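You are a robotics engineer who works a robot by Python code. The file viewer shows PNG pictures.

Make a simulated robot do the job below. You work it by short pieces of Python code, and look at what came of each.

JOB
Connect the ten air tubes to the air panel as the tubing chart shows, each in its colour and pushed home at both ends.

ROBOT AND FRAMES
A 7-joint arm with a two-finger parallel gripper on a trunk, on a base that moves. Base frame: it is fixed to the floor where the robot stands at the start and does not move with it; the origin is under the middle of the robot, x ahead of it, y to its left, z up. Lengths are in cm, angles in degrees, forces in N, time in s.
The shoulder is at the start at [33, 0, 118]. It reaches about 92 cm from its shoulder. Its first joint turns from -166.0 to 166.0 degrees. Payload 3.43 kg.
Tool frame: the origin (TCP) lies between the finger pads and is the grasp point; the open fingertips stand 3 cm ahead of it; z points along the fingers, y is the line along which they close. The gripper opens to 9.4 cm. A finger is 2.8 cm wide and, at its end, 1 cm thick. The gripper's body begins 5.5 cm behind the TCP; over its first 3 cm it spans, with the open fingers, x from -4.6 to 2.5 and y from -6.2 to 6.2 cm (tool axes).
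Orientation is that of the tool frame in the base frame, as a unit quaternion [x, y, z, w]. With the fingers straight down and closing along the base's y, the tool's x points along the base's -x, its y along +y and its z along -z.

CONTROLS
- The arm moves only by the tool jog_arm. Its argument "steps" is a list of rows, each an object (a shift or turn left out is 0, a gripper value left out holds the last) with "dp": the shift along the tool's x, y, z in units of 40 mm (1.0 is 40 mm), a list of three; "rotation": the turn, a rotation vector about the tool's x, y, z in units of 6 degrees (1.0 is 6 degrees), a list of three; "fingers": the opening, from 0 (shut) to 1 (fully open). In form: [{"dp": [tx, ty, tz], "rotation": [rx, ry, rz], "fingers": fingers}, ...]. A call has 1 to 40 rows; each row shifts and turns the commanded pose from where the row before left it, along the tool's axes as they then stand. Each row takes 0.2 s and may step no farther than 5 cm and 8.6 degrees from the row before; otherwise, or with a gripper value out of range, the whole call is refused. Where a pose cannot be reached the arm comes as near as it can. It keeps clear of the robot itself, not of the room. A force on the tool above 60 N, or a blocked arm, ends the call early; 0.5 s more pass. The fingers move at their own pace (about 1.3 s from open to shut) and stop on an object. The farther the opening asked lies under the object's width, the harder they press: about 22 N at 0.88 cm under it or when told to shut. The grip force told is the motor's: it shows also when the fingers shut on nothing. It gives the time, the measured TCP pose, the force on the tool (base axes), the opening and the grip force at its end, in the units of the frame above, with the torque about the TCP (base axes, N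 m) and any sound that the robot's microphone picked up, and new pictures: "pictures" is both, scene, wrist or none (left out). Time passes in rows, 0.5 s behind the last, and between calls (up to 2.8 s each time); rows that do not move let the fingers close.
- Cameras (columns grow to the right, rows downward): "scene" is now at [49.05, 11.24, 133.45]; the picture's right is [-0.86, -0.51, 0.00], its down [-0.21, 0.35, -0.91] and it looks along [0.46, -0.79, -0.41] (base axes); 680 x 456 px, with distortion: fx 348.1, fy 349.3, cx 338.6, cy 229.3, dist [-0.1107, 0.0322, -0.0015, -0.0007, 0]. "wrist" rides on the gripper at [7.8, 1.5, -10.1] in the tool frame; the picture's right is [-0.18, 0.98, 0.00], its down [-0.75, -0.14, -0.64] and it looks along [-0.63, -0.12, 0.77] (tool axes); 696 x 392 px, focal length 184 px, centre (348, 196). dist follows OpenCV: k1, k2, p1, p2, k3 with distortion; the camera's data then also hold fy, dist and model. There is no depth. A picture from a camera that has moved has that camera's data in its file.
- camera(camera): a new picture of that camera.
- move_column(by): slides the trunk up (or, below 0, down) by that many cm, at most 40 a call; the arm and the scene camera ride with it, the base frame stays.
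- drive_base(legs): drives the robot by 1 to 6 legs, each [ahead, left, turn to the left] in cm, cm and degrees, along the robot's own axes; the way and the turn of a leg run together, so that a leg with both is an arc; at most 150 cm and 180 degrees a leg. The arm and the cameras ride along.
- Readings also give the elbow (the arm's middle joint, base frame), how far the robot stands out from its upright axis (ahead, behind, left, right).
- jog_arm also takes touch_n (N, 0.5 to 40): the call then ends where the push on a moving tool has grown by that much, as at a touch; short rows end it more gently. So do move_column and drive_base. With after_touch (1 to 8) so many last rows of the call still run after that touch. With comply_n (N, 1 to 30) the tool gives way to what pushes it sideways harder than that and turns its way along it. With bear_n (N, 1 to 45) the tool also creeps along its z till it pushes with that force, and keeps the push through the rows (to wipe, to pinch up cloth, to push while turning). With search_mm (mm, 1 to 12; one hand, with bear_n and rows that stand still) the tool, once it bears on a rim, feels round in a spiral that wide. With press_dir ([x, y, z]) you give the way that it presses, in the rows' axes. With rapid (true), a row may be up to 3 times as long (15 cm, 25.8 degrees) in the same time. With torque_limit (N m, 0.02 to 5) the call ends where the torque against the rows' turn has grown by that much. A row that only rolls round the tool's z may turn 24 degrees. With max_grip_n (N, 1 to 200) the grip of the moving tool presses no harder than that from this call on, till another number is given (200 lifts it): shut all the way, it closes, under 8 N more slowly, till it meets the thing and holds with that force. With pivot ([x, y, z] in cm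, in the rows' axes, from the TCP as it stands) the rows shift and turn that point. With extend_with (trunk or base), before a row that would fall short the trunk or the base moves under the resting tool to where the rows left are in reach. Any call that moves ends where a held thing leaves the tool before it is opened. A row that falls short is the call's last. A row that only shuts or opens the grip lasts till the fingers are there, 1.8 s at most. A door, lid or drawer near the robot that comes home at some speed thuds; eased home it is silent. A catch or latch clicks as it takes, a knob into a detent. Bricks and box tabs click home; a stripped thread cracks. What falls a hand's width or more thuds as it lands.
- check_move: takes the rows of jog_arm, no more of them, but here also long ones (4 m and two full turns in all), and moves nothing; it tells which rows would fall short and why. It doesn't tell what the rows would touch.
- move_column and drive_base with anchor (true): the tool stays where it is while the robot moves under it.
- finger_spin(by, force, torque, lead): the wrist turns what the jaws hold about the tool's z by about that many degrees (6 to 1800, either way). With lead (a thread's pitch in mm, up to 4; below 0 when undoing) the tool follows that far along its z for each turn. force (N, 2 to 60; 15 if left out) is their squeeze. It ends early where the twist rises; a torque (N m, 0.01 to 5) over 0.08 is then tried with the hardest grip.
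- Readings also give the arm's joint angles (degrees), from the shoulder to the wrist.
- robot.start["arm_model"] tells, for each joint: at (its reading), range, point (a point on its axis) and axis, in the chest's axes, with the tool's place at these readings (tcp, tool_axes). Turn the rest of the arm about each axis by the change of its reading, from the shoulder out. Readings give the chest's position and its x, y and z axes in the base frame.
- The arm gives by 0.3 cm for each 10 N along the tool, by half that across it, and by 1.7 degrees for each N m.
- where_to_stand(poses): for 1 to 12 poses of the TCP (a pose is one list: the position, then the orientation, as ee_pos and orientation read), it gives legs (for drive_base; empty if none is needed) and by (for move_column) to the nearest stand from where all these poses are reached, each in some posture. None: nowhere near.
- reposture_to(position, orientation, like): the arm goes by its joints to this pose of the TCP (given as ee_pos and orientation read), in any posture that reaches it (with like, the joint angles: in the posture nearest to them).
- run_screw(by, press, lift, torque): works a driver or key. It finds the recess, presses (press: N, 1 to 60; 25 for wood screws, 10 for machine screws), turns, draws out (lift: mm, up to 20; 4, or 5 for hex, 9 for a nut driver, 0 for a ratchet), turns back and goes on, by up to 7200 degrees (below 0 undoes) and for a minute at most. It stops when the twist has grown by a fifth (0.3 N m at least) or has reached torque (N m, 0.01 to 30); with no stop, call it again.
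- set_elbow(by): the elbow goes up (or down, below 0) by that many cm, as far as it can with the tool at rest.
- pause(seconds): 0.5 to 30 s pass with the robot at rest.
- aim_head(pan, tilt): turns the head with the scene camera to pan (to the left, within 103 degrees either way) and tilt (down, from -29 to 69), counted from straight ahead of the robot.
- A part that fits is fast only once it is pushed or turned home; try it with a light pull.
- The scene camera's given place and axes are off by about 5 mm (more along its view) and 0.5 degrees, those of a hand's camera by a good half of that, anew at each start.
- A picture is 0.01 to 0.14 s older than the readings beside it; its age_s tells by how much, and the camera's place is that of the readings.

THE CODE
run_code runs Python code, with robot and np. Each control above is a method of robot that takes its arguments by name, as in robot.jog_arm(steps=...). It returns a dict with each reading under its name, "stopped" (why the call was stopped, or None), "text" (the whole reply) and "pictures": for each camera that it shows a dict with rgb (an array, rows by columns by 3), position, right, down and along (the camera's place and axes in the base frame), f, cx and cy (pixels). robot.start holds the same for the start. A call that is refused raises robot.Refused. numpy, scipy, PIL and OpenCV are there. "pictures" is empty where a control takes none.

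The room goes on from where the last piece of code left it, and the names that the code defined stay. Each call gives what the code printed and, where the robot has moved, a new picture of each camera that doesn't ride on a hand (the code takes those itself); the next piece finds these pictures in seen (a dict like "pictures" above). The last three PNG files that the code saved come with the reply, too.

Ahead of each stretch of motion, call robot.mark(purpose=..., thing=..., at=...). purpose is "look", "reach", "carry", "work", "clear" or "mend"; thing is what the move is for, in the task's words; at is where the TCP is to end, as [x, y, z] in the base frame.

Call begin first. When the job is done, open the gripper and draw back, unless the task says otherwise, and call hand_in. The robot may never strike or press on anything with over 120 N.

Request:
begin()

```text
The code runs in /workdir/runs/start0.
time_s: 0.0
ee_pos: [57.13, -32.11, 108.96]
orientation: [0.0, 1.0, 0.0, 0.0]
contact_force: [0.0, 0.7, 1.3]
moment: [-0.01, 0.0, -0.04]
grip_width: 9.4
finger_force: 0.0
joint angles: [105.4, 82.4, -62.9, 131.7, 102.9, -115.2, 27.4]
elbow: [26.26, -36.44, 115.16]
trunk travel left (down, up): [-37.5, 23.5]
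robot x, y, heading: [-0.26, -0.15, 0.0]
stands out: [62.0, 45.0, 29.0, 43.2]
chest position: [33.08, 0.05, 118.0]
chest axes: [[1.0, 0.0, -0.0001], [0.0, 1.0, 0.0001], [0.0001, -0.0001, 1.0]]
head pan, tilt: [-59.6, 24.0]
at 0 s; pictures: scene
```

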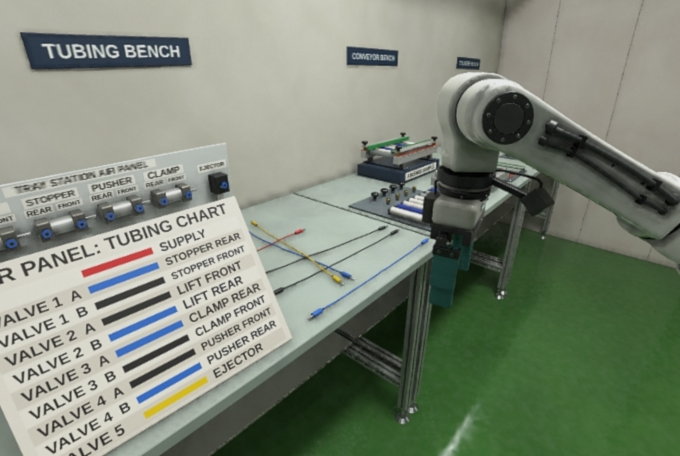

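```python
import pprint
s=robot.start
for k,v in s.items():
    if k=='pictures':
        for c,p in v.items():
            print(c,{a:(b if a!='rgb' else b.shape) for a,b in p.items()})
    else: print(k,v)
print([m for m in dir(robot) if not m.startswith('_')])
from PIL import Image
r=robot.camera(camera='wrist')
print(r['text'])
Image.fromarray(r['pictures']['wrist']['rgb']).save('w.png')
im=Image.fromarray(s['pictures']['scene']['rgb']); im.resize((1360,912),Image.LANCZOS).save('s.png')
```

```text
stopped None
text time_s: 0.0
ee_pos: [57.13, -32.11, 108.96]
orientation: [0.0, 1.0, 0.0, 0.0]
contact_force: [0.0, 0.7, 1.3]
moment: [-0.01, 0.0, -0.04]
grip_width: 9.4
finger_force: 0.0
joint angles: [105.4, 82.4, -62.9, 131.7, 102.9, -115.2, 27.4]
elbow: [26.26, -36.44, 115.16]
trunk travel left (down, up): [-37.5, 23.5]
robot x, y, heading: [-0.26, -0.15, 0.0]
stands out: [62.0, 45.0, 29.0, 43.2]
chest position: [33.08, 0.05, 118.0]
chest axes: [[1.0, 0.0, -0.0001], [0.0, 1.0, 0.0001], [0.0001, -0.0001, 1.0]]
head pan, tilt: [-59.6, 24.0]
time_s 0.0
ee_pos [57.13, -32.11, 108.96]
orientation [0.0, 1.0, 0.0, 0.0]
contact_force [0.0, 0.7, 1.3]
moment [-0.01, 0.0, -0.04]
grip_width 9.4
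finger_force 0.0
joint angles [105.4, 82.4, -62.9, 131.7, 102.9, -115.2, 27.4]
elbow [26.26, -36.44, 115.16]
trunk travel left (down, up) [-37.5, 23.5]
robot x, y, heading [-0.26, -0.15, 0.0]
stands out [62.0, 45.0, 29.0, 43.2]
chest position [33.08, 0.05, 118.0]
chest axes [[1.0, 0.0, -0.0001], [0.0, 1.0, 0.0001], [0.0001, -0.0001, 1.0]]
head pan, tilt [-59.6, 24.0]
scene {'position': array([ 49.05,  11.24, 133.45]), 'right': array([-0.8623, -0.5063,  0.    ]), 'down': array([-0.2063,  0.3512, -0.9133]), 'along': array([ 0.4624, -0.7876, -0.4073]), 'f': 348.1, 'cx': 338.6, 'cy': 229.3, 'fy': 349.3, 'dist': array([-0.1107,  0.0322, -0.0015, -0.0007,  0.    ]), 'model': 'radial', 'age_s': 0.021, 'rgb': (456, 680, 3)}
wrist {'position': array([ 49.35, -30.59, 119.25]), 'right': array([ 1.852e-01,  9.827e-01, -9.000e-04]), 'down': array([ 0.7544, -0.1415,  0.6411]), 'along': array([ 0.6299, -0.1194, -0.7675]), 'f': 184.3, 'cx': 348.0, 'cy': 196.0, 'age_s': 0.036, 'rgb': (392, 696, 3)}
arm_model {'at': [105.4, 82.4, -62.88, 131.75, 102.91, -115.17, 27.42], 'range': [[-164.0, 164.0], [-66.0, 124.0], [-147.0, 147.0], [2.0, 147.0], [-164.0, 164.0], [-115.0, 115.0], [-172.0, 172.0]], 'point': [[-0.01, 0.01, 10.03], [-0.01, 0.01, 0.03], [-2.94, -10.63, -1.45], [-6.62, -36.55, -3.18], [3.21, -35.57, 2.05], [24.16, -31.98, 11.57], [24.16, -31.99, 4.57]], 'axis': [[0.0001, -0.0001, -1.0], [-0.9641, 0.2655, -0.0001], [-0.2631, -0.9557, -0.1321], [-0.4708, 0.0077, 0.8822], [0.8035, 0.4167, 0.4251], [0.4604, -0.8877, 0.0001], [-0.0001, -0.0001, -1.0]], 'slides': [False, False, False, False, False, False, False], 'tcp': [24.16, -31.99, -8.93], 'tool_axes': [[-1.0, 0.0001, 0.0001], [0.0001, 1.0, -0.0001], [-0.0001, -0.0001, -1.0]]}
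['Refused', 'start']
taken
at 0 s; pictures: w.png, s.png
```

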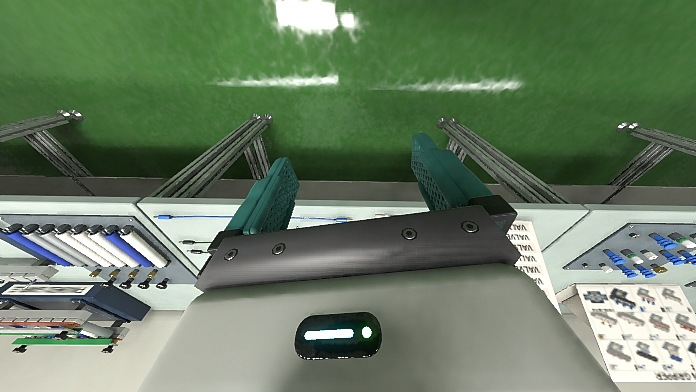

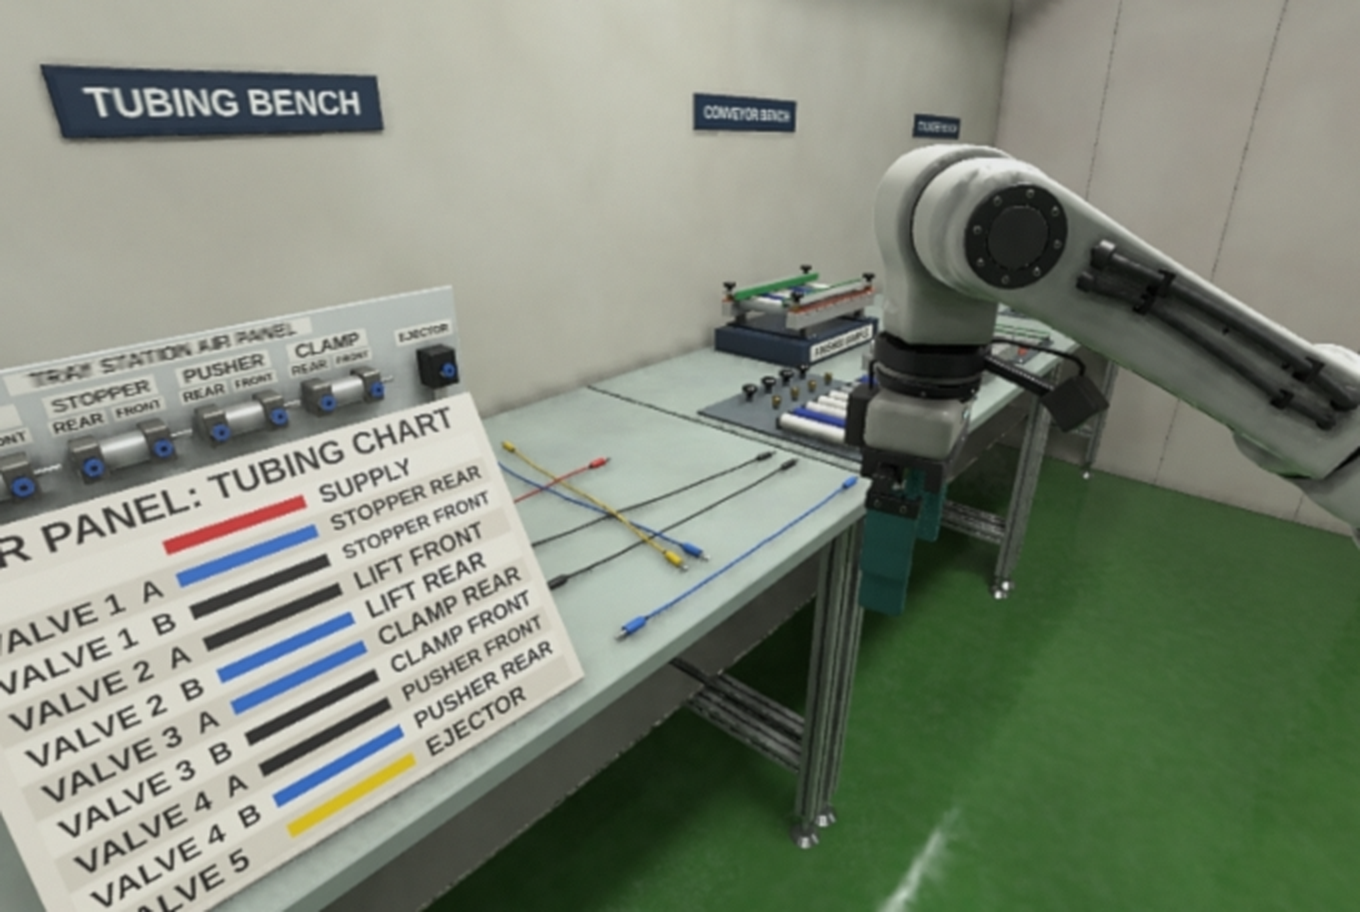

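```python
import cv2, pickle, time
from scipy.spatial.transform import Rotation as Rot
np.set_printoptions(precision=2,suppress=True,linewidth=160)
PICS={}
def keep(name,p):
    PICS[name]=p; return p
keep('s0',robot.start['pictures']['scene'])
def K_of(p):
    return np.array([[p['f'],0,p['cx']],[0,p.get('fy',p['f']),p['cy']],[0,0,1.]])
def ray(p,u,v):
    d=p.get('dist',None)
    pt=np.array([[[u,v]]],float)
    if d is not None:
        xy=cv2.undistortPointsIter(pt,K_of(p),np.array(d,float),None,None,(3,50,1e-9))[0,0]
    else: xy=np.array([(u-p['cx'])/p['f'],(v-p['cy'])/p.get('fy',p['f'])])
    r=np.array(p['right'])*xy[0]+np.array(p['down'])*xy[1]+np.array(p['along'])
    return np.array(p['position'],float),r/np.linalg.norm(r)
def proj(p,X):
    X=np.atleast_2d(np.array(X,float))-np.array(p['position'])
    c=np.stack([X@np.array(p['right']),X@np.array(p['down']),X@np.array(p['along'])],1)
    d=p.get('dist',None); d=np.zeros(5) if d is None else np.array(d,float)
    uv,_=cv2.projectPoints(c,np.zeros(3),np.zeros(3),K_of(p),d)
    return uv[:,0,:].squeeze()
def onz(p,u,v,z):
    o,r=ray(p,u,v); return o+r*(z-o[2])/r[2]
def onplane(p,u,v,P0,n):
    o,r=ray(p,u,v); return o+r*((np.array(P0)-o)@n)/(r@n)
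def tri(obs):
    A=np.zeros((3,3));b=np.zeros(3);rs=[]
    for p,u,v in obs:
        o,r=ray(p,u,v);M=np.eye(3)-np.outer(r,r);A+=M;b+=M@o;rs.append((o,M))
    X=np.linalg.solve(A,b)
    return X,[round(float(np.linalg.norm(M@(X-o))),2) for o,M in rs]
def show(p,name,box=None,sc=2,grid=0):
    im=p['rgb'] if isinstance(p,dict) else p
    H,W=im.shape[:2]
    x0,y0,x1,y1=box if box else (0,0,W,H)
    x0=max(0,int(x0));y0=max(0,int(y0));x1=min(W,int(x1));y1=min(H,int(y1))
    c=cv2.resize(np.ascontiguousarray(im[y0:y1,x0:x1]),None,fx=sc,fy=sc,interpolation=cv2.INTER_CUBIC)
    if grid:
        for x in range((x0//grid+1)*grid,x1,grid):
            X=int((x-x0+.5)*sc); cv2.line(c,(X,0),(X,8),(255,0,255),1); cv2.putText(c,str(x),(X-12,20),0,0.4,(255,0,255),1)
            for y in range((y0//grid+1)*grid,y1,grid):
                Y=int((y-y0+.5)*sc); cv2.circle(c,(X,Y),1,(255,0,255),-1)
        for y in range((y0//grid+1)*grid,y1,grid):
            Y=int((y-y0+.5)*sc); cv2.line(c,(0,Y),(8,Y),(255,0,255),1); cv2.putText(c,str(y),(10,Y+4),0,0.4,(255,0,255),1)
    Image.fromarray(c).save(name); return c
robot.mark(purpose='look',thing='tubing chart',at=[57.1,-32.1,109])
r=robot.aim_head(pan=-20,tilt=30)
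print(r['text']); p=keep('s1',r['pictures']['scene']); show(p,'a.png')
```

```text
time_s: 1.5
ee_pos: [57.13, -32.11, 108.97]
orientation: [0.0, 1.0, 0.0, 0.0]
contact_force: [-0.3, 0.2, 0.3]
moment: [0.02, -0.02, 0.01]
grip_width: 9.4
finger_force: 0.0
joint angles: [105.4, 82.4, -62.9, 131.7, 102.9, -115.2, 27.4]
elbow: [26.26, -36.44, 115.16]
trunk travel left (down, up): [-37.5, 23.5]
robot x, y, heading: [-0.26, -0.15, 0.0]
stands out: [62.0, 45.0, 29.0, 43.2]
chest position: [33.08, 0.05, 118.0]
chest axes: [[1.0, 0.0, -0.0001], [0.0, 1.0, 0.0001], [0.0001, -0.0001, 1.0]]
head pan, tilt: [-20.0, 30.1]
at 1 s; pictures: scene, a.png
```

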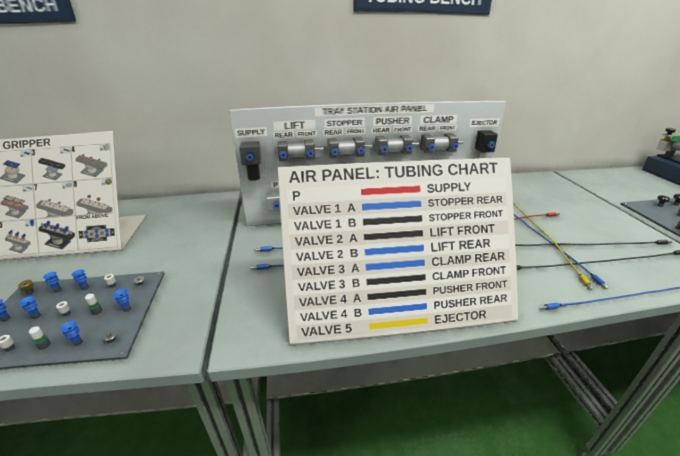

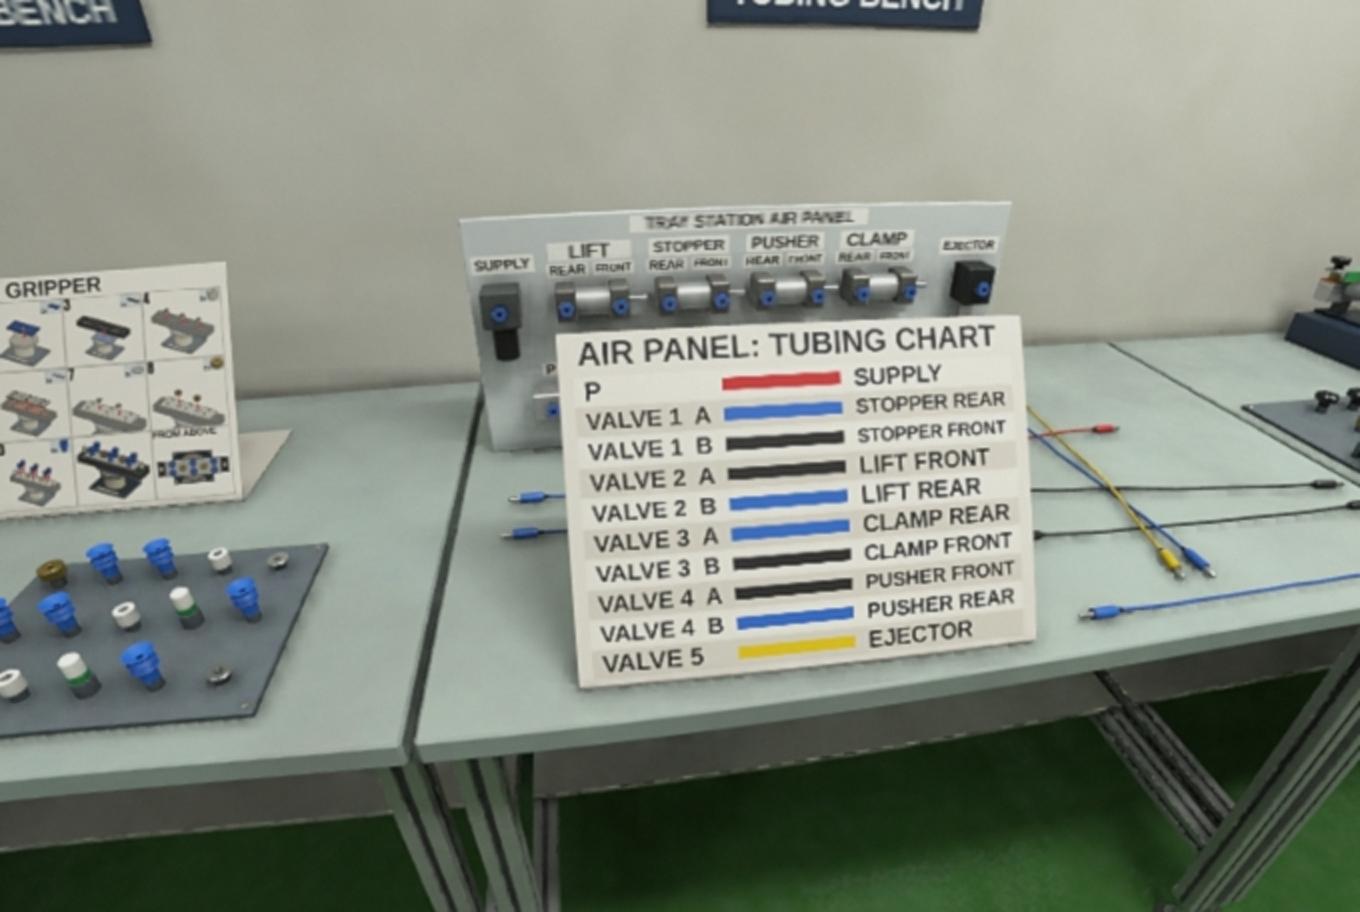

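```python
s0=PICS['s0'];s1=PICS['s1']
print({a:b for a,b in s1.items() if a!='rgb'})
print('foot',onz(s0,403,420,0), onz(s0,412,410,0))
for z in (75,80,85,90):
    print(z,'corner right',onz(s0,433,250,z),'front left',onz(s1,208,375,z),'back left',onz(s1,242,191,z),'back right',onz(s1,556,172,z),onz(s0,294,193,z))
    print('   chart',onz(s1,290,344,z),onz(s1,518,320,z),onz(s0,292,339,z),'panel',onz(s1,247,225,z))
print(tri([(s0,226,143),(s1,505.5,101)]),tri([(s0,235,196.5),(s1,510,158)]),tri([(s0,292,339),(s1,518,320)]),tri([(s0,314,314.5),(s1,552,306)]))
show(s1,'a.png',(220,80,540,350),4)
```

```text
{'position': array([ 53.  ,  16.29, 132.45]), 'right': array([-0.34, -0.94,  0.  ]), 'down': array([-0.47,  0.17, -0.87]), 'along': array([ 0.81, -0.3 , -0.5 ]), 'f': 348.1, 'cx': 338.6, 'cy': 229.3, 'fy': 349.3, 'dist': array([-0.11,  0.03, -0.  , -0.  ,  0.  ]), 'model': 'radial', 'age_s': 0.043}
foot [ 74.89 -87.58   0.  ] [ 73.27 -94.29   0.  ]
75 corner right [  76.12 -103.27   75.  ] front left [101.69  25.7   75.  ] back left [189.08   9.    75.  ] back right [ 161.97 -136.42   75.  ] [ 160.38 -130.89   75.  ]
   chart [104.24   8.62  75.  ] [ 92.3  -42.53  75.  ] [ 92.05 -39.58  75.  ] panel [159.5   10.58  75.  ]
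80 corner right [ 73.81 -93.47  80.  ] front left [97.46 24.88 80.  ] back left [177.24   9.63  80.  ] back right [ 152.49 -123.13   80.  ] [ 150.86 -118.74   80.  ]
   chart [99.78  9.29 80.  ] [ 88.88 -37.41  80.  ] [ 88.37 -35.23  80.  ] panel [150.23  11.08  80.  ]
85 corner right [ 71.49 -83.68  85.  ] front left [93.22 24.06 85.  ] back left [165.4   10.27  85.  ] back right [ 143.   -109.84   85.  ] [ 141.33 -106.58   85.  ]
   chart [95.32  9.95 85.  ] [ 85.46 -32.29  85.  ] [ 84.69 -30.88  85.  ] panel [140.96  11.58  85.  ]
90 corner right [ 69.18 -73.88  90.  ] front left [88.98 23.24 90.  ] back left [153.55  10.9   90.  ] back right [133.52 -96.55  90.  ] [131.81 -94.42  90.  ]
   chart [90.86 10.62 90.  ] [ 82.04 -27.17  90.  ] [ 81.01 -26.54  90.  ] panel [131.69  12.07  90.  ]
(array([121.34, -52.86, 117.76]), [0.44, 0.44]) (array([ 96.16, -31.15, 113.42]), [0.33, 0.33]) (array([ 82.03, -27.5 ,  89.3 ]), [0.42, 0.42]) (array([ 79.93, -31.91,  92.82]), [0.39, 0.39])
at 1 s; pictures: a.png
```

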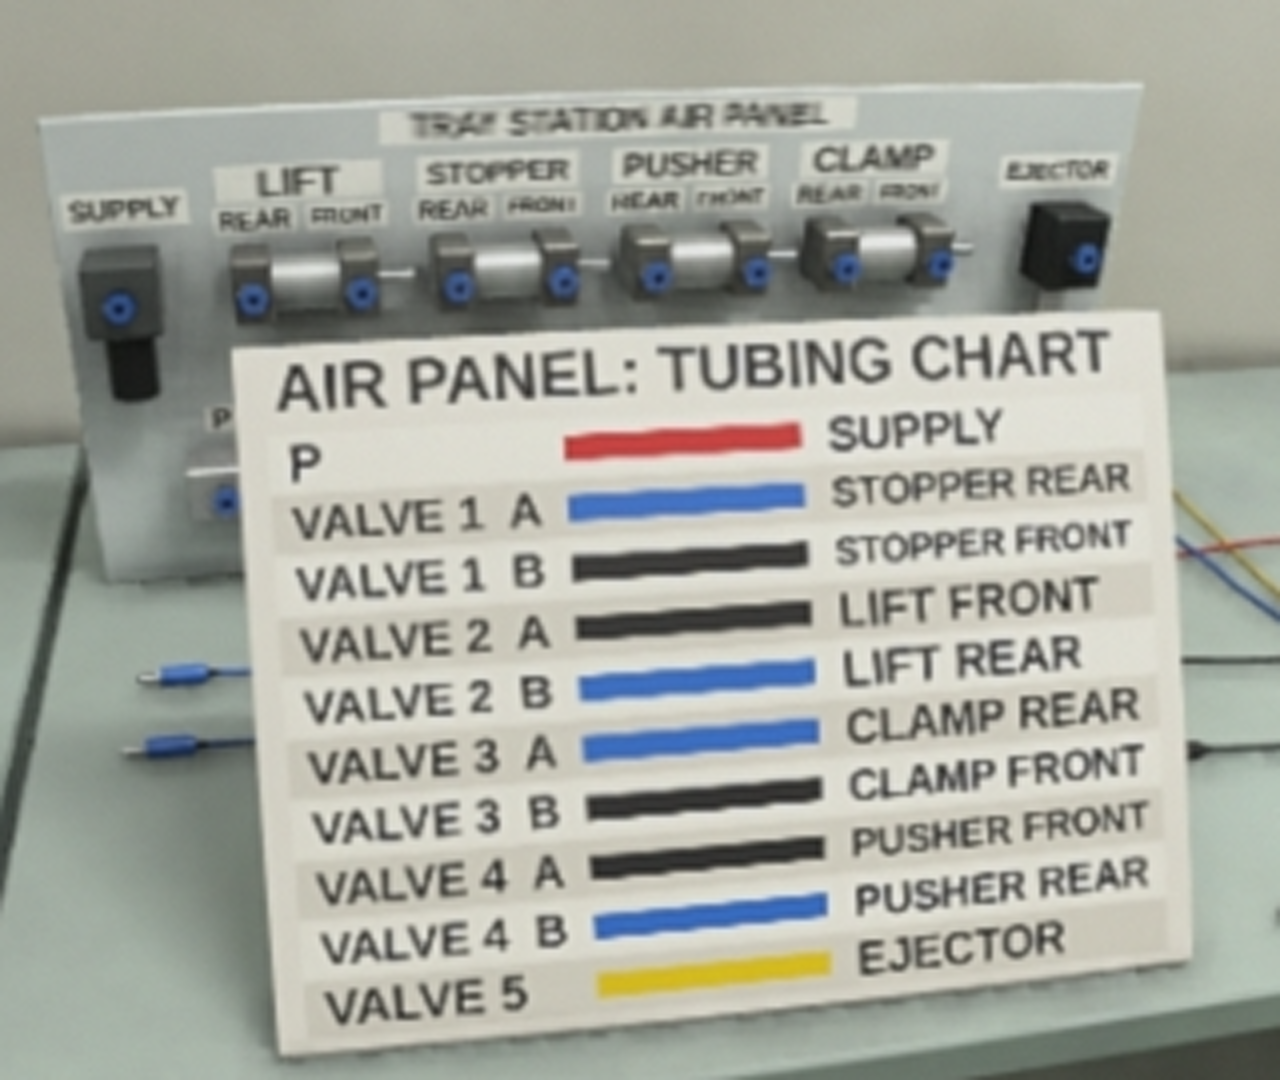

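```python
robot.mark(purpose='look',thing='air panel',at=[57.1,-32.1,129])
r=robot.move_column(by=20)
print(r['text'])
p=keep('s2',robot.camera(camera='scene')['pictures']['scene']); show(p,'a.png')
```

```text
time_s: 4.5
ee_pos: [57.18, -31.93, 128.89]
orientation: [0.0, 1.0, 0.0, 0.0]
contact_force: [0.5, -0.1, 0.4]
moment: [0.01, 0.01, 0.02]
grip_width: 9.4
finger_force: 0.2
joint angles: [105.4, 82.8, -62.7, 131.6, 103.3, -115.1, 27.4]
elbow: [26.57, -36.63, 134.83]
trunk travel left (down, up): [-57.5, 3.5]
robot x, y, heading: [-0.26, -0.15, 0.0]
stands out: [62.0, 45.0, 29.0, 43.3]
chest position: [33.01, -0.1, 137.72]
chest axes: [[1.0, 0.0, -0.0001], [0.0, 1.0, 0.0001], [0.0001, -0.0001, 1.0]]
head pan, tilt: [-20.0, 30.1]
at 5 s; pictures: scene, a.png
```

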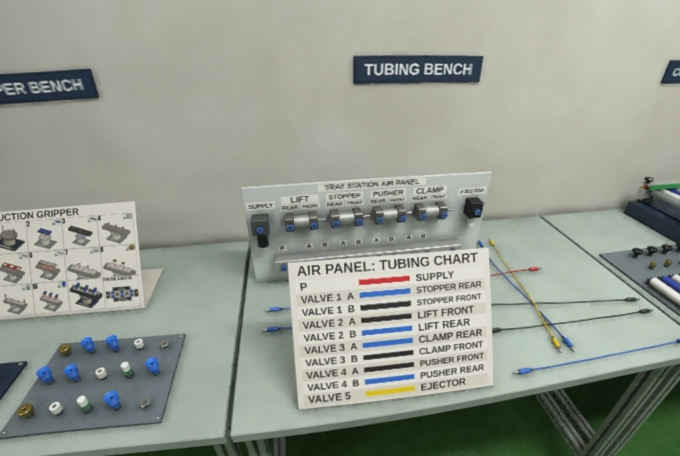

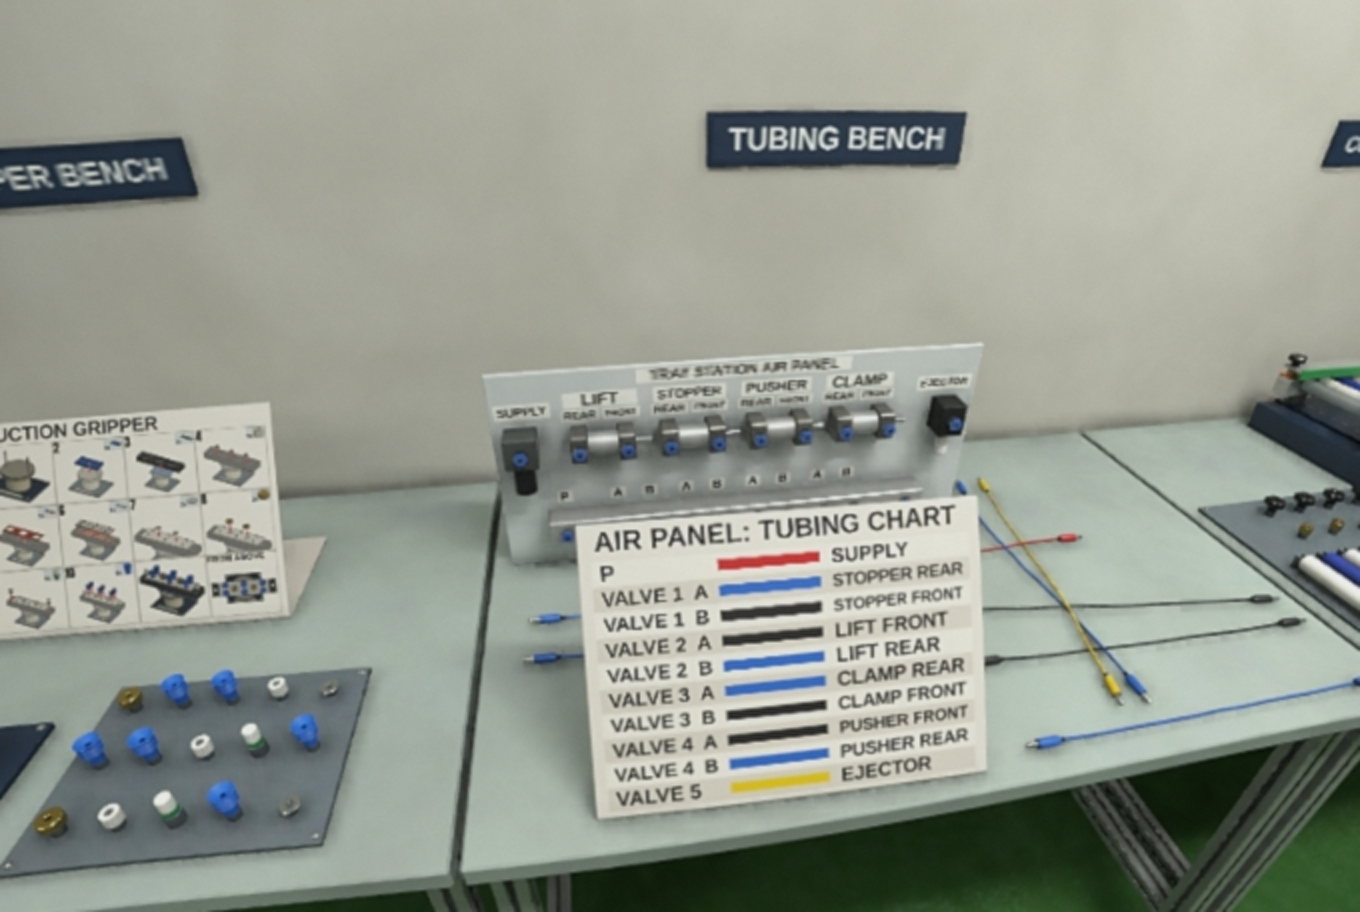

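```python
s2=PICS['s2']
pts={'panelTL':((230,109.5),(241.5,187.5)),'panelTR':((505.5,101),(491.5,172)),'panelBL':((246,225),(256.5,282)),
'chartTL':((278,167),(288,262.5)),'chartTR':((510,158),(488,248)),'chartBL':((289.5,344),(299,409)),'chartBR':((518,320),(493,385)),
'supply':((249.5,157),(259.7,229.5)),'eject':((491.5,144.5),(477.5,212)),'P':((276.5,204.8),(283.5,267.7)),
'benchFL':((208,374),(231,436)),'benchBR':((556,172),(541,216.5)),'blue1':((265,249),(274,309)),'blue2':((262,266.5),(272,328.5)),'blue3':((551.5,306),(524,370.5)),'red':((552,214),(534,268.5)),'yel':((585,280),(556,343))}
G={}
for k,(a,b) in pts.items():
    X,e=tri([(s1,*a),(s2,*b)]);G[k]=X;print(k,X,e)
show(s2,'a.png',(230,160,510,300),5)
```

```text
panelTL [139.37  11.75 116.7 ] [0.08, 0.08]
panelTR [125.16 -56.63 117.4 ] [0.08, 0.08]
panelBL [138.53  11.74  86.36] [0.23, 0.23]
chartTL [109.05   6.68 112.18] [0.13, 0.13]
chartTR [ 99.04 -34.15 112.54] [0.0, 0.0]
chartBL [94.7   9.95 85.7 ] [0.18, 0.18]
chartBR [ 84.89 -31.5   85.8 ] [0.03, 0.03]
supply [134.18   8.99 106.44] [0.12, 0.12]
eject [121.56 -51.1  107.21] [0.01, 0.01]
P [133.06   3.89  93.59] [0.09, 0.09]
benchFL [94.33 24.05 83.97] [0.17, 0.17]
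benchBR [ 140.18 -105.5    86.59] [0.23, 0.23]
blue1 [125.82   8.84  85.79] [0.13, 0.13]
blue2 [118.7   10.75  85.88] [0.12, 0.12]
blue3 [ 85.14 -40.76  85.92] [0.07, 0.07]
red [113.64 -72.87  86.89] [0.07, 0.07]
yel [ 87.84 -53.86  86.72] [0.03, 0.03]
at 5 s; pictures: a.png
```

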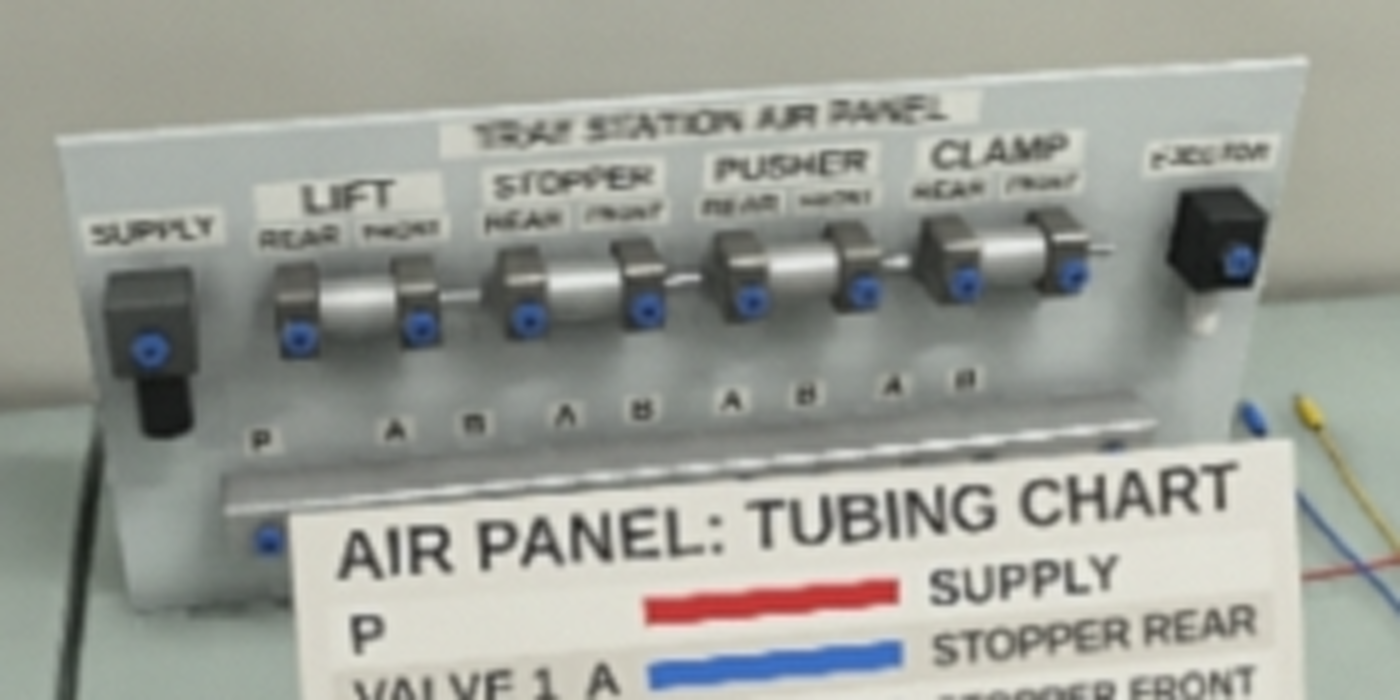

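```python
robot.mark(purpose='reach',thing='air tubes on the tubing bench',at=[76,-84,129])
r=robot.drive_base(legs=[[30.5,-38.2,-11.74]])
print(r['text'])
p=keep('s3',r['pictures']['scene'])
robot.mark(purpose='look',thing='air tubes and air panel',at=r['ee_pos'])
r=robot.aim_head(pan=0,tilt=55)
p=keep('s4',r['pictures']['scene']); show(p,'a.png'); print(p['position'])
```

```text
time_s: 7.4
ee_pos: [74.52, -85.25, 129.06]
orientation: [0.106, 0.994, -0.001, 0.0]
contact_force: [-0.3, -0.1, -0.5]
moment: [0.0, -0.03, 0.0]
grip_width: 9.4
finger_force: 0.0
joint angles: [105.3, 82.8, -62.6, 131.5, 103.4, -115.1, 27.4]
elbow: [43.45, -83.28, 135.14]
trunk travel left (down, up): [-57.2, 3.8]
robot x, y, heading: [25.49, -41.97, -12.0]
stands out: [62.0, 45.0, 30.6, 43.3]
chest position: [57.66, -48.94, 137.66]
chest axes: [[0.9775, -0.2108, 0.0001], [0.2108, 0.9775, -0.0001], [-0.0001, 0.0001, 1.0]]
head pan, tilt: [-20.0, 30.1]
[ 79.94 -33.74 148.46]
at 9 s; pictures: scene, a.png
```

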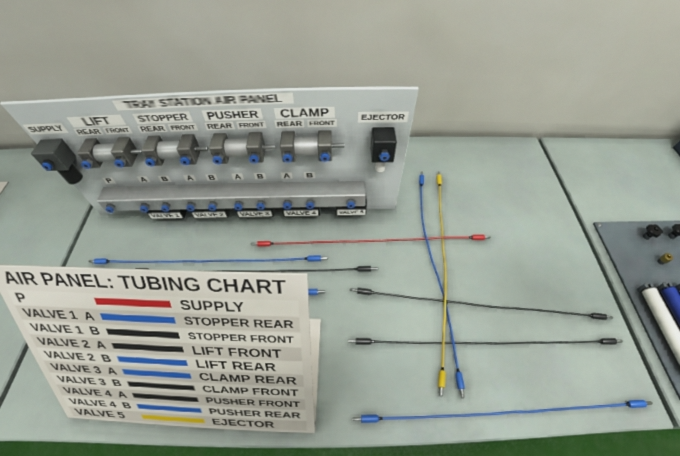

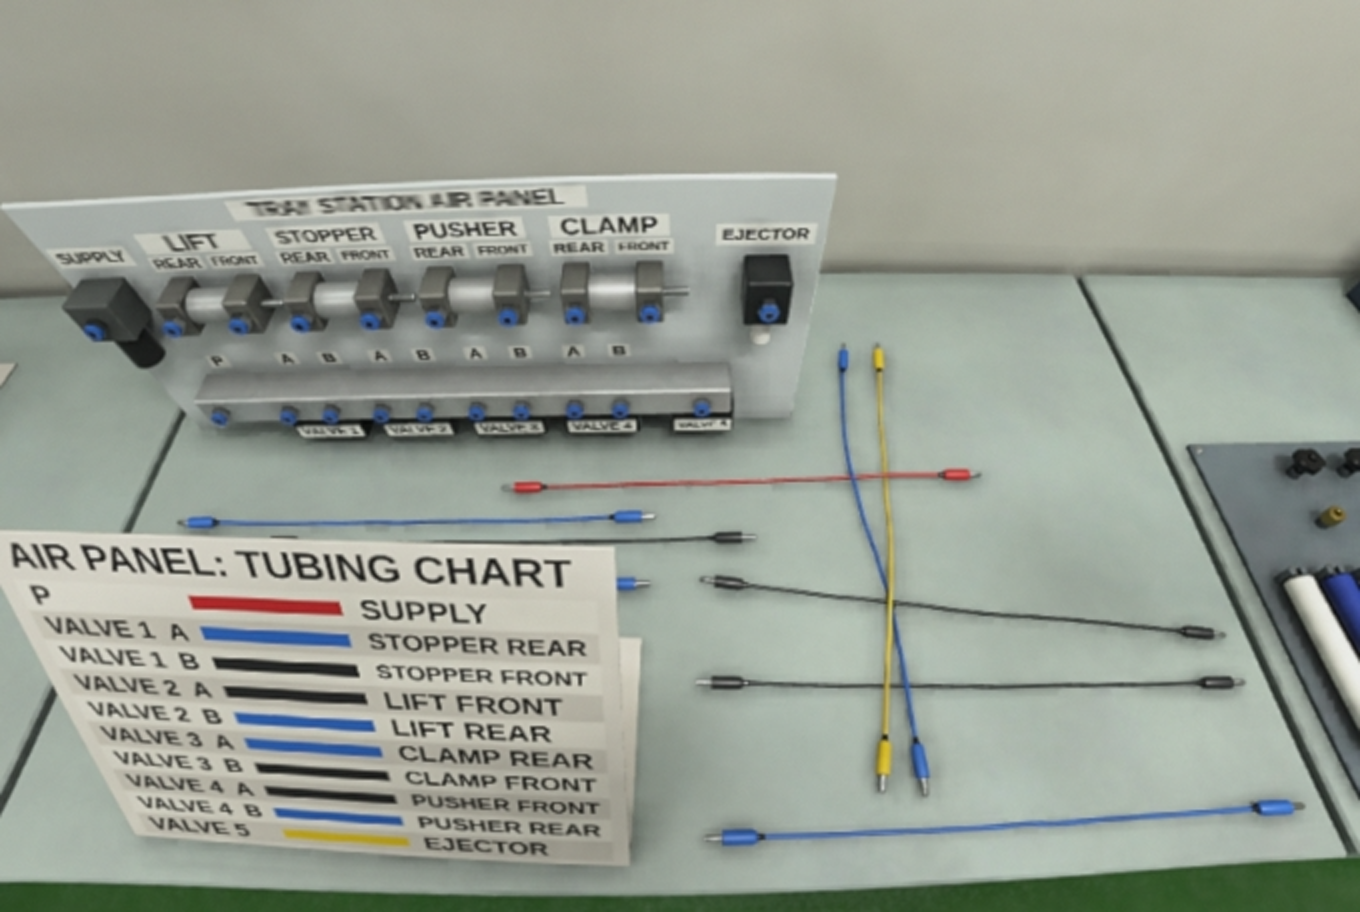

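```python
s4=PICS['s4'];s3=PICS['s3']
show(s4,'a.png',(20,90,420,240),4)
show(s4,'b.png',(340,340,500,440),8)
show(s3,'c.png')
```

```text
at 9 s; pictures: a.png, b.png, c.png
```

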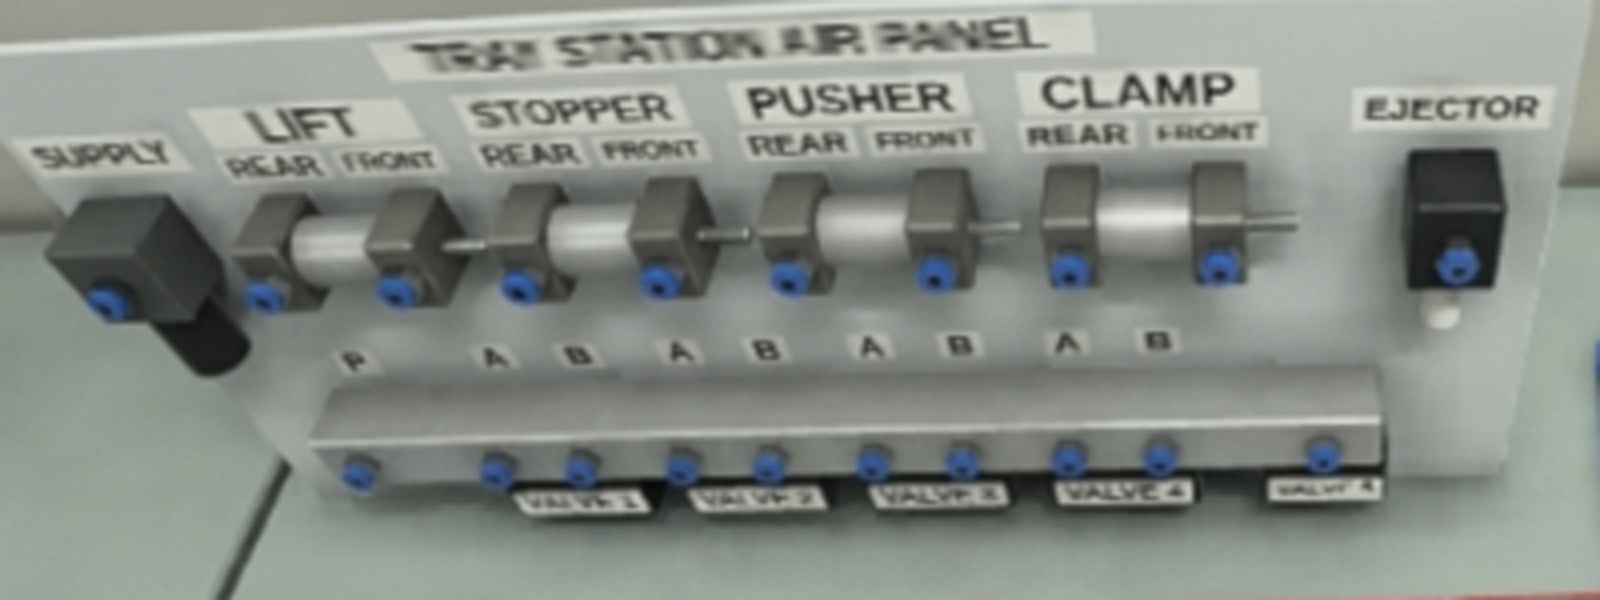

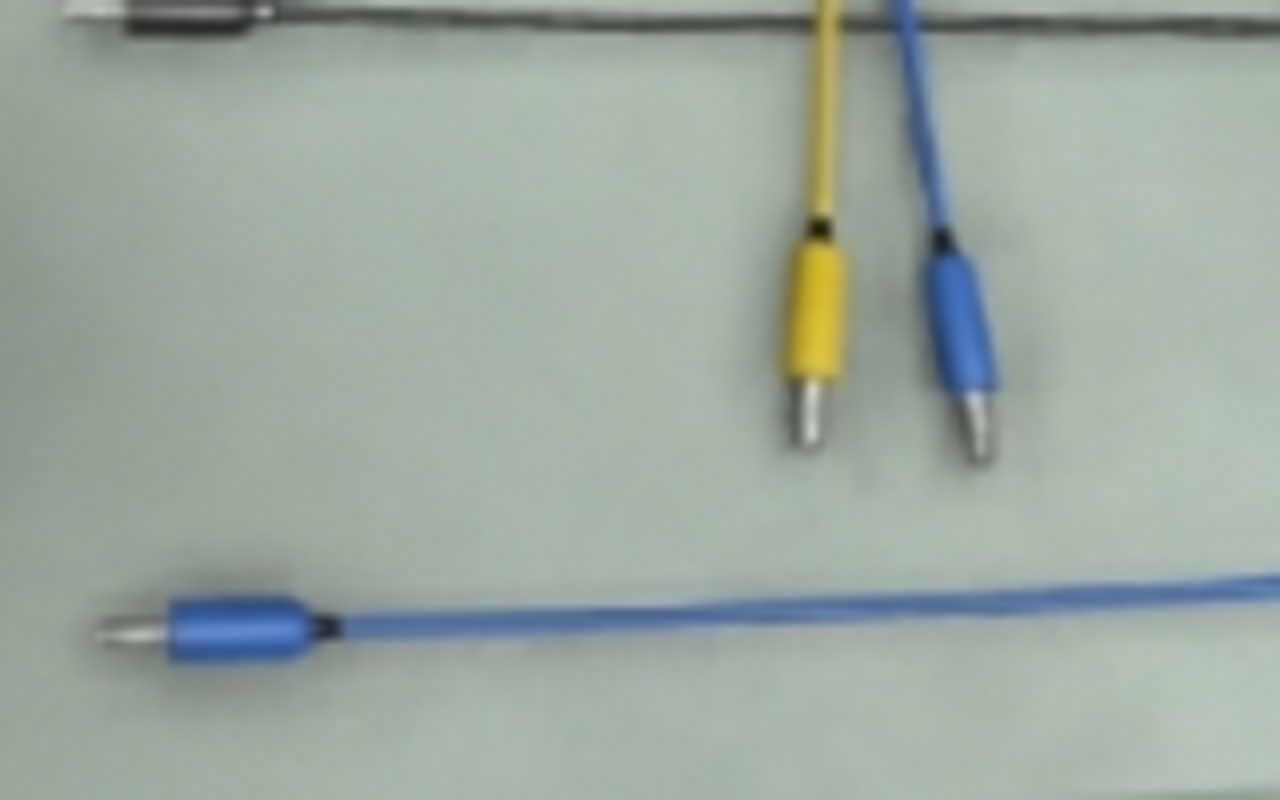

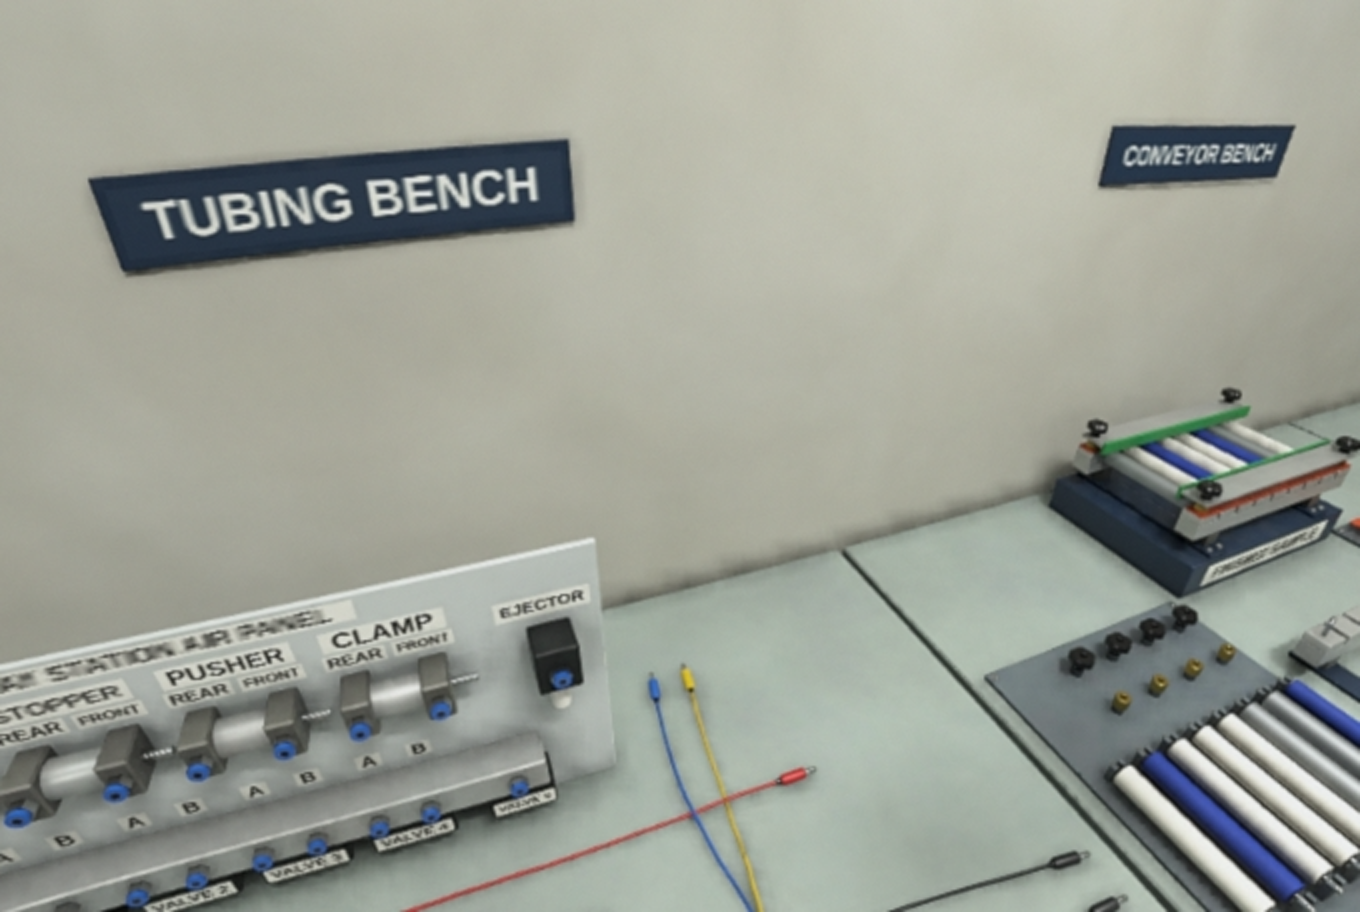

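```python
TH=np.radians(-11.74)
def setbench(th):
    global TH,RB
    TH=th; RB=np.array([[np.cos(TH),-np.sin(TH),0],[np.sin(TH),np.cos(TH),0],[0,0,1]])
setbench(TH)
B=lambda X: np.array(X,float)@RB      # base->bench
W=lambda X: np.array(X,float)@RB.T    # bench->base
def blueblob(p,u,v,r=6):
    im=p['rgb'].astype(float)
    for it in range(3):
        u0,v0=int(round(u)),int(round(v))
        sub=im[v0-r:v0+r+1,u0-r:u0+r+1]
        w=np.clip(sub[...,2]-sub[...,0]-20,0,None)
        yy,xx=np.mgrid[v0-r:v0+r+1,u0-r:u0+r+1]
        u=(w*xx).sum()/w.sum();v=(w*yy).sum()/w.sum()
    return u,v
UP=['SUPPLY','LIFT_R','LIFT_F','STOP_R','STOP_F','PUSH_R','PUSH_F','CLAMP_R','CLAMP_F','EJECT']
LO=['P','1A','1B','2A','2B','3A','3B','4A','4B','5']
u4=[(46.5,165.5),(86,164),(119,163),(150,161.5),(185,160.5),(217,159.5),(254,158),(287,157),(325,156.5),(384,156)]
u2=[(259.7,229.5),(289.6,227.4),(314,225),(335.5,223.5),(359,221.5),(380,220),(402.5,218),(423,216.5),(444,214.5),(477.5,212)]
u1=[(249.5,157),(283,154.5),(310,153),(334.5,151.5),(361,150),(384,149),(409,148),(431.5,147),(455,145.5),(491.5,144.5)]
l4=[(109.5,208),(144,207),(165,207),(190,206.5),(212,206),(238,205.5),(260,205),(287,204.5),(310,204),(351,203.5)]
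for n,a,b,c in zip(UP,u4,u2,u1):
    X,e=tri([(s4,*blueblob(s4,*a)),(s2,*blueblob(s2,*b)),(s1,*blueblob(s1,*c))]); print(n,B(X),e)
X,e=tri([(s4,*blueblob(s4,*l4[0])),(s2,*blueblob(s2,283.5,267.7,4)),(s1,*blueblob(s1,276.5,204.8,3))]);print(B(X),e)
aP=B(X)[0]
for n,a in zip(LO,l4):
    print(n,B(onplane(s4,*blueblob(s4,*a),W([aP,0,0]),RB[:,0])))
for k,o in {'blue3':[(s4,369.8,418.3),(s2,524,370.5),(s1,551.5,306)],'yel':[(s4,441.7,378.5),(s2,556,343),(s1,585,280)],'red':[(s4,479,237),(s2,534,268.5),(s1,552,214)],'blue1':[(s4,100,261),(s2,274,309),(s1,265,249)],
  'chartTR':[(s4,307.5,273.5),(s2,488,248),(s1,510,158)],'chartBR':[(s4,314,432),(s2,493,385),(s1,518,320)],'chartBL':[(s4,66.5,416),(s2,299,409),(s1,289.5,344)],'panelTR':[(s4,418,86.5),(s2,491.5,172),(s1,505.5,101)],'panelTL':[(s4,1,102.5),(s2,241.5,187.5),(s1,230,109.5)]}.items():
    X,e=tri(o);print(k,B(X),e)
print('chart foot',B(onz(s4,320,319,85.5)),'front edge',B(onz(s4,340,446,85.3)),'right edge',B(onz(s4,676,428,85.3)))
for k,uv in {'tip':(352,419),'sleevefront':(360.7,418.7),'sleeveback':(378.8,418.3),'boot':(382.3,418),'up':(370,414.2),'dn':(370,422.2),'tip2':(652,402.5)}.items(): print(k,B(onz(s4,*uv,86.1)))
```

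```text
SUPPLY [128.89  36.   106.76] [0.1, 0.14, 0.14]
LIFT_R [128.87  28.22 106.86] [0.1, 0.13, 0.14]
LIFT_F [128.93  21.81 106.92] [0.1, 0.15, 0.12]
STOP_R [128.96  16.02 106.99] [0.12, 0.12, 0.13]
STOP_F [128.92   9.6  107.09] [0.11, 0.1, 0.16]
PUSH_R [128.92   3.82 107.13] [0.11, 0.09, 0.13]
PUSH_F [128.96  -2.59 107.19] [0.12, 0.13, 0.12]
CLAMP_R [128.88  -8.39 107.33] [0.08, 0.09, 0.1]
CLAMP_F [128.96 -14.75 107.35] [0.07, 0.09, 0.1]
EJECT [128.76 -24.86 107.55] [0.04, 0.13, 0.11]
[128.93  30.89  93.88] [0.11, 0.15, 0.15]
P [128.93  30.91  93.72]
1A [128.93  23.19  93.77]
1B [128.93  18.59  93.86]
2A [128.93  13.16  93.89]
2B [128.93   8.57  93.98]
3A [128.93   3.17  94.11]
3B [128.93  -1.42  94.19]
4A [128.93  -6.79  94.26]
4B [128.93 -11.38  94.32]
5 [128.93 -19.54  94.4 ]
blue3 [ 91.14 -21.93  86.61] [0.09, 0.15, 0.09]
yel [ 96.89 -34.58  86.88] [0.23, 0.15, 0.08]
red [125.27 -47.32  87.51] [0.17, 0.18, 0.1]
blue1 [120.75  34.19  86.24] [0.06, 0.16, 0.14]
chartTR [104.01 -13.34 112.5 ] [0.03, 0.02, 0.01]
chartBR [ 89.14 -13.05  86.42] [0.2, 0.15, 0.11]
chartBL [90.51 29.04 86.04] [0.15, 0.23, 0.17]
panelTR [133.66 -29.68 117.54] [0.07, 0.12, 0.08]
panelTL [133.83  39.81 116.7 ] [0.14, 0.11, 0.11]
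chart foot [108.57 -13.47  85.5 ] front edge [ 87.27 -17.02  85.3 ] right edge [ 87.47 -74.23  85.3 ]
tip [ 91.18 -19.01  86.1 ]
sleevefront [ 91.21 -20.42  86.1 ]
sleeveback [ 91.21 -23.37  86.1 ]
boot [ 91.25 -23.94  86.1 ]
up [ 91.87 -21.97  86.1 ]
dn [ 90.65 -21.91  86.1 ]
tip2 [ 91.4  -71.41  86.1 ]
at 9 s; pictures: none, as the robot has not moved
```

```python
from scipy.optimize import least_squares
CAL={'scene':np.zeros(6),'wrist':np.zeros(6)}
def cor(p,c=None):
    if c is None: c=CAL['scene' if 'dist' in p else 'wrist']
    R=np.stack([p['right'],p['down'],p['along']],1)
    U,_,Vt=np.linalg.svd(R);R=U@Vt
    R2=R@Rot.from_rotvec(np.radians(c[3:])).as_matrix()
    q=dict(p);q['position']=np.array(p['position'])+R@c[:3];q['right'],q['down'],q['along']=R2[:,0],R2[:,1],R2[:,2]
    return q
obs=[]
for n,a,b,c in zip(UP,u4,u2,u1):
    obs+=[('s4',n,blueblob(s4,*a)),('s2',n,blueblob(s2,*b)),('s1',n,blueblob(s1,*c))]
for n,a in zip(LO,l4): obs.append(('s4',n,blueblob(s4,*a)))
obs+=[('s2','P',blueblob(s2,283.5,267.7,4)),('s1','P',blueblob(s1,276.5,204.8,3))]
for n,a in zip(UP[3:],[(8.5,408),(57.5,395.5),(99,386),(142,374),(180,365),(220,354.5),(280.5,339)]):
    obs.append(('s3',n,blueblob(s3,*a,7)))
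for n,a in zip(LO[3:],[(69,447),(98,439.5),(131,430),(158,422.5),(189,414),(215,406),(259,393.5)]):
    obs.append(('s3',n,blueblob(s3,*a)))
for n,a in zip(UP[2:],[(11,243),(46,233.5),(81,223.5),(110,215.5),(139,207.5),(163,200.5),(187,194.5),(224,185)]):
    obs.append(('s0',n,blueblob(s0,*a,8)))
names=UP+LO
b0=[36,28.2,21.8,16,9.6,3.8,-2.6,-8.4,-14.8,-24.9,30.9,23.2,18.6,13.2,8.6,3.2,-1.4,-6.8,-11.4,-19.5]
def unpack(x):
    c=x[:6];th=np.radians(x[6]);R=np.array([[np.cos(th),-np.sin(th),0],[np.sin(th),np.cos(th),0],[0,0,1]])
    P={n:R@np.array([x[7],x[10+i],x[8] if i<10 else x[9]]) for i,n in enumerate(names)}
    return c,P
def res(x):
    c,P=unpack(x);cp={k:cor(PICS[k],c) for k in ['s0','s1','s2','s3','s4']}
    r=[(proj(cp[k],P[n])-np.array(uv))/0.4 for k,n,uv in obs]
    return np.r_[np.concatenate(r),c[:3]/np.array([.4,.4,.6]),c[3:]/0.5]
x0=np.r_[np.zeros(6),-11.74,128.9,107,94,b0]
f=least_squares(res,x0,loss='soft_l1');print(f.x, np.sqrt(np.mean(f.fun**2))*.4)
print(np.sqrt(np.diag(np.linalg.inv(f.jac.T@f.jac))))
CAL['scene']=f.x[:6].copy()
for k in ['s0','s1','s2','s3','s4']:
    print(k,np.mean([f.fun[2*i:2*i+2]*.4 for i,o in enumerate(obs) if o[0]==k],0))
for k,o in {'blue3':[(s4,369.8,418.3),(s2,524,370.5),(s1,551.5,306),(s0,316,313.5)],'yel':[(s4,441.7,378.5),(s2,556,343),(s1,585,280)],'red':[(s4,479,237),(s2,534,268.5),(s1,552,214)],'blue1':[(s4,100,261),(s2,274,309),(s1,265,249)],
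  'chartTR':[(s4,307.5,273.5),(s2,488,248),(s1,510,158)],'chartTL':[(s2,288,262.5),(s1,278,167)],'chartBR':[(s4,314,432),(s2,493,385),(s1,518,320)],'chartBL':[(s4,66.5,416),(s2,299,409),(s1,289.5,344)],'panelTR':[(s4,418,86.5),(s2,491.5,172),(s1,505.5,101)],'panelTL':[(s4,1,102.5),(s2,241.5,187.5),(s1,230,109.5)]}.items():
    X,e=tri([(cor(p),u,v) for p,u,v in o]);print(k,B(X),e)
```

```text
[ -0.55   0.11   0.6   -0.28  -0.11   0.61 -11.85 129.28 106.25  93.22  36.83  29.07  22.66  16.86  10.44   4.65  -1.75  -7.57 -13.96 -24.17  31.88  24.16
  19.57  14.15   9.56   4.17  -0.44  -5.86 -10.46 -18.68] 0.1205426557117036
[0.23 0.16 0.13 0.1  0.05 0.06 0.09 0.07 0.2  0.22 0.25 0.25 0.23 0.23 0.23 0.23 0.24 0.24 0.24 0.25 0.24 0.25 0.25 0.23 0.23 0.23 0.24 0.24 0.24 0.25]
s0 [-0.03  0.  ]
s1 [ 0.03 -0.06]
s2 [-0.02  0.08]
s3 [ 0.02 -0.02]
s4 [-0.01  0.01]
blue3 [ 91.2  -20.85  85.65] [0.07, 0.12, 0.03, 0.21]
yel [ 96.9  -33.65  85.73] [0.08, 0.05, 0.05]
red [125.54 -46.82  85.86] [0.01, 0.04, 0.03]
blue1 [121.13  35.02  85.71] [0.02, 0.06, 0.06]
chartTR [104.23 -12.66 111.53] [0.09, 0.07, 0.11]
chartTL [105.76  29.32 111.66] [0.03, 0.03]
chartBR [ 89.17 -11.99  85.65] [0.14, 0.06, 0.1]
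chartBL [90.76 30.   85.73] [0.25, 0.16, 0.13]
panelTR [134.27 -29.45 116.16] [0.15, 0.09, 0.05]
panelTL [134.41  40.28 116.18] [0.02, 0.04, 0.03]
at 9 s; pictures: none, as the robot has not moved
```

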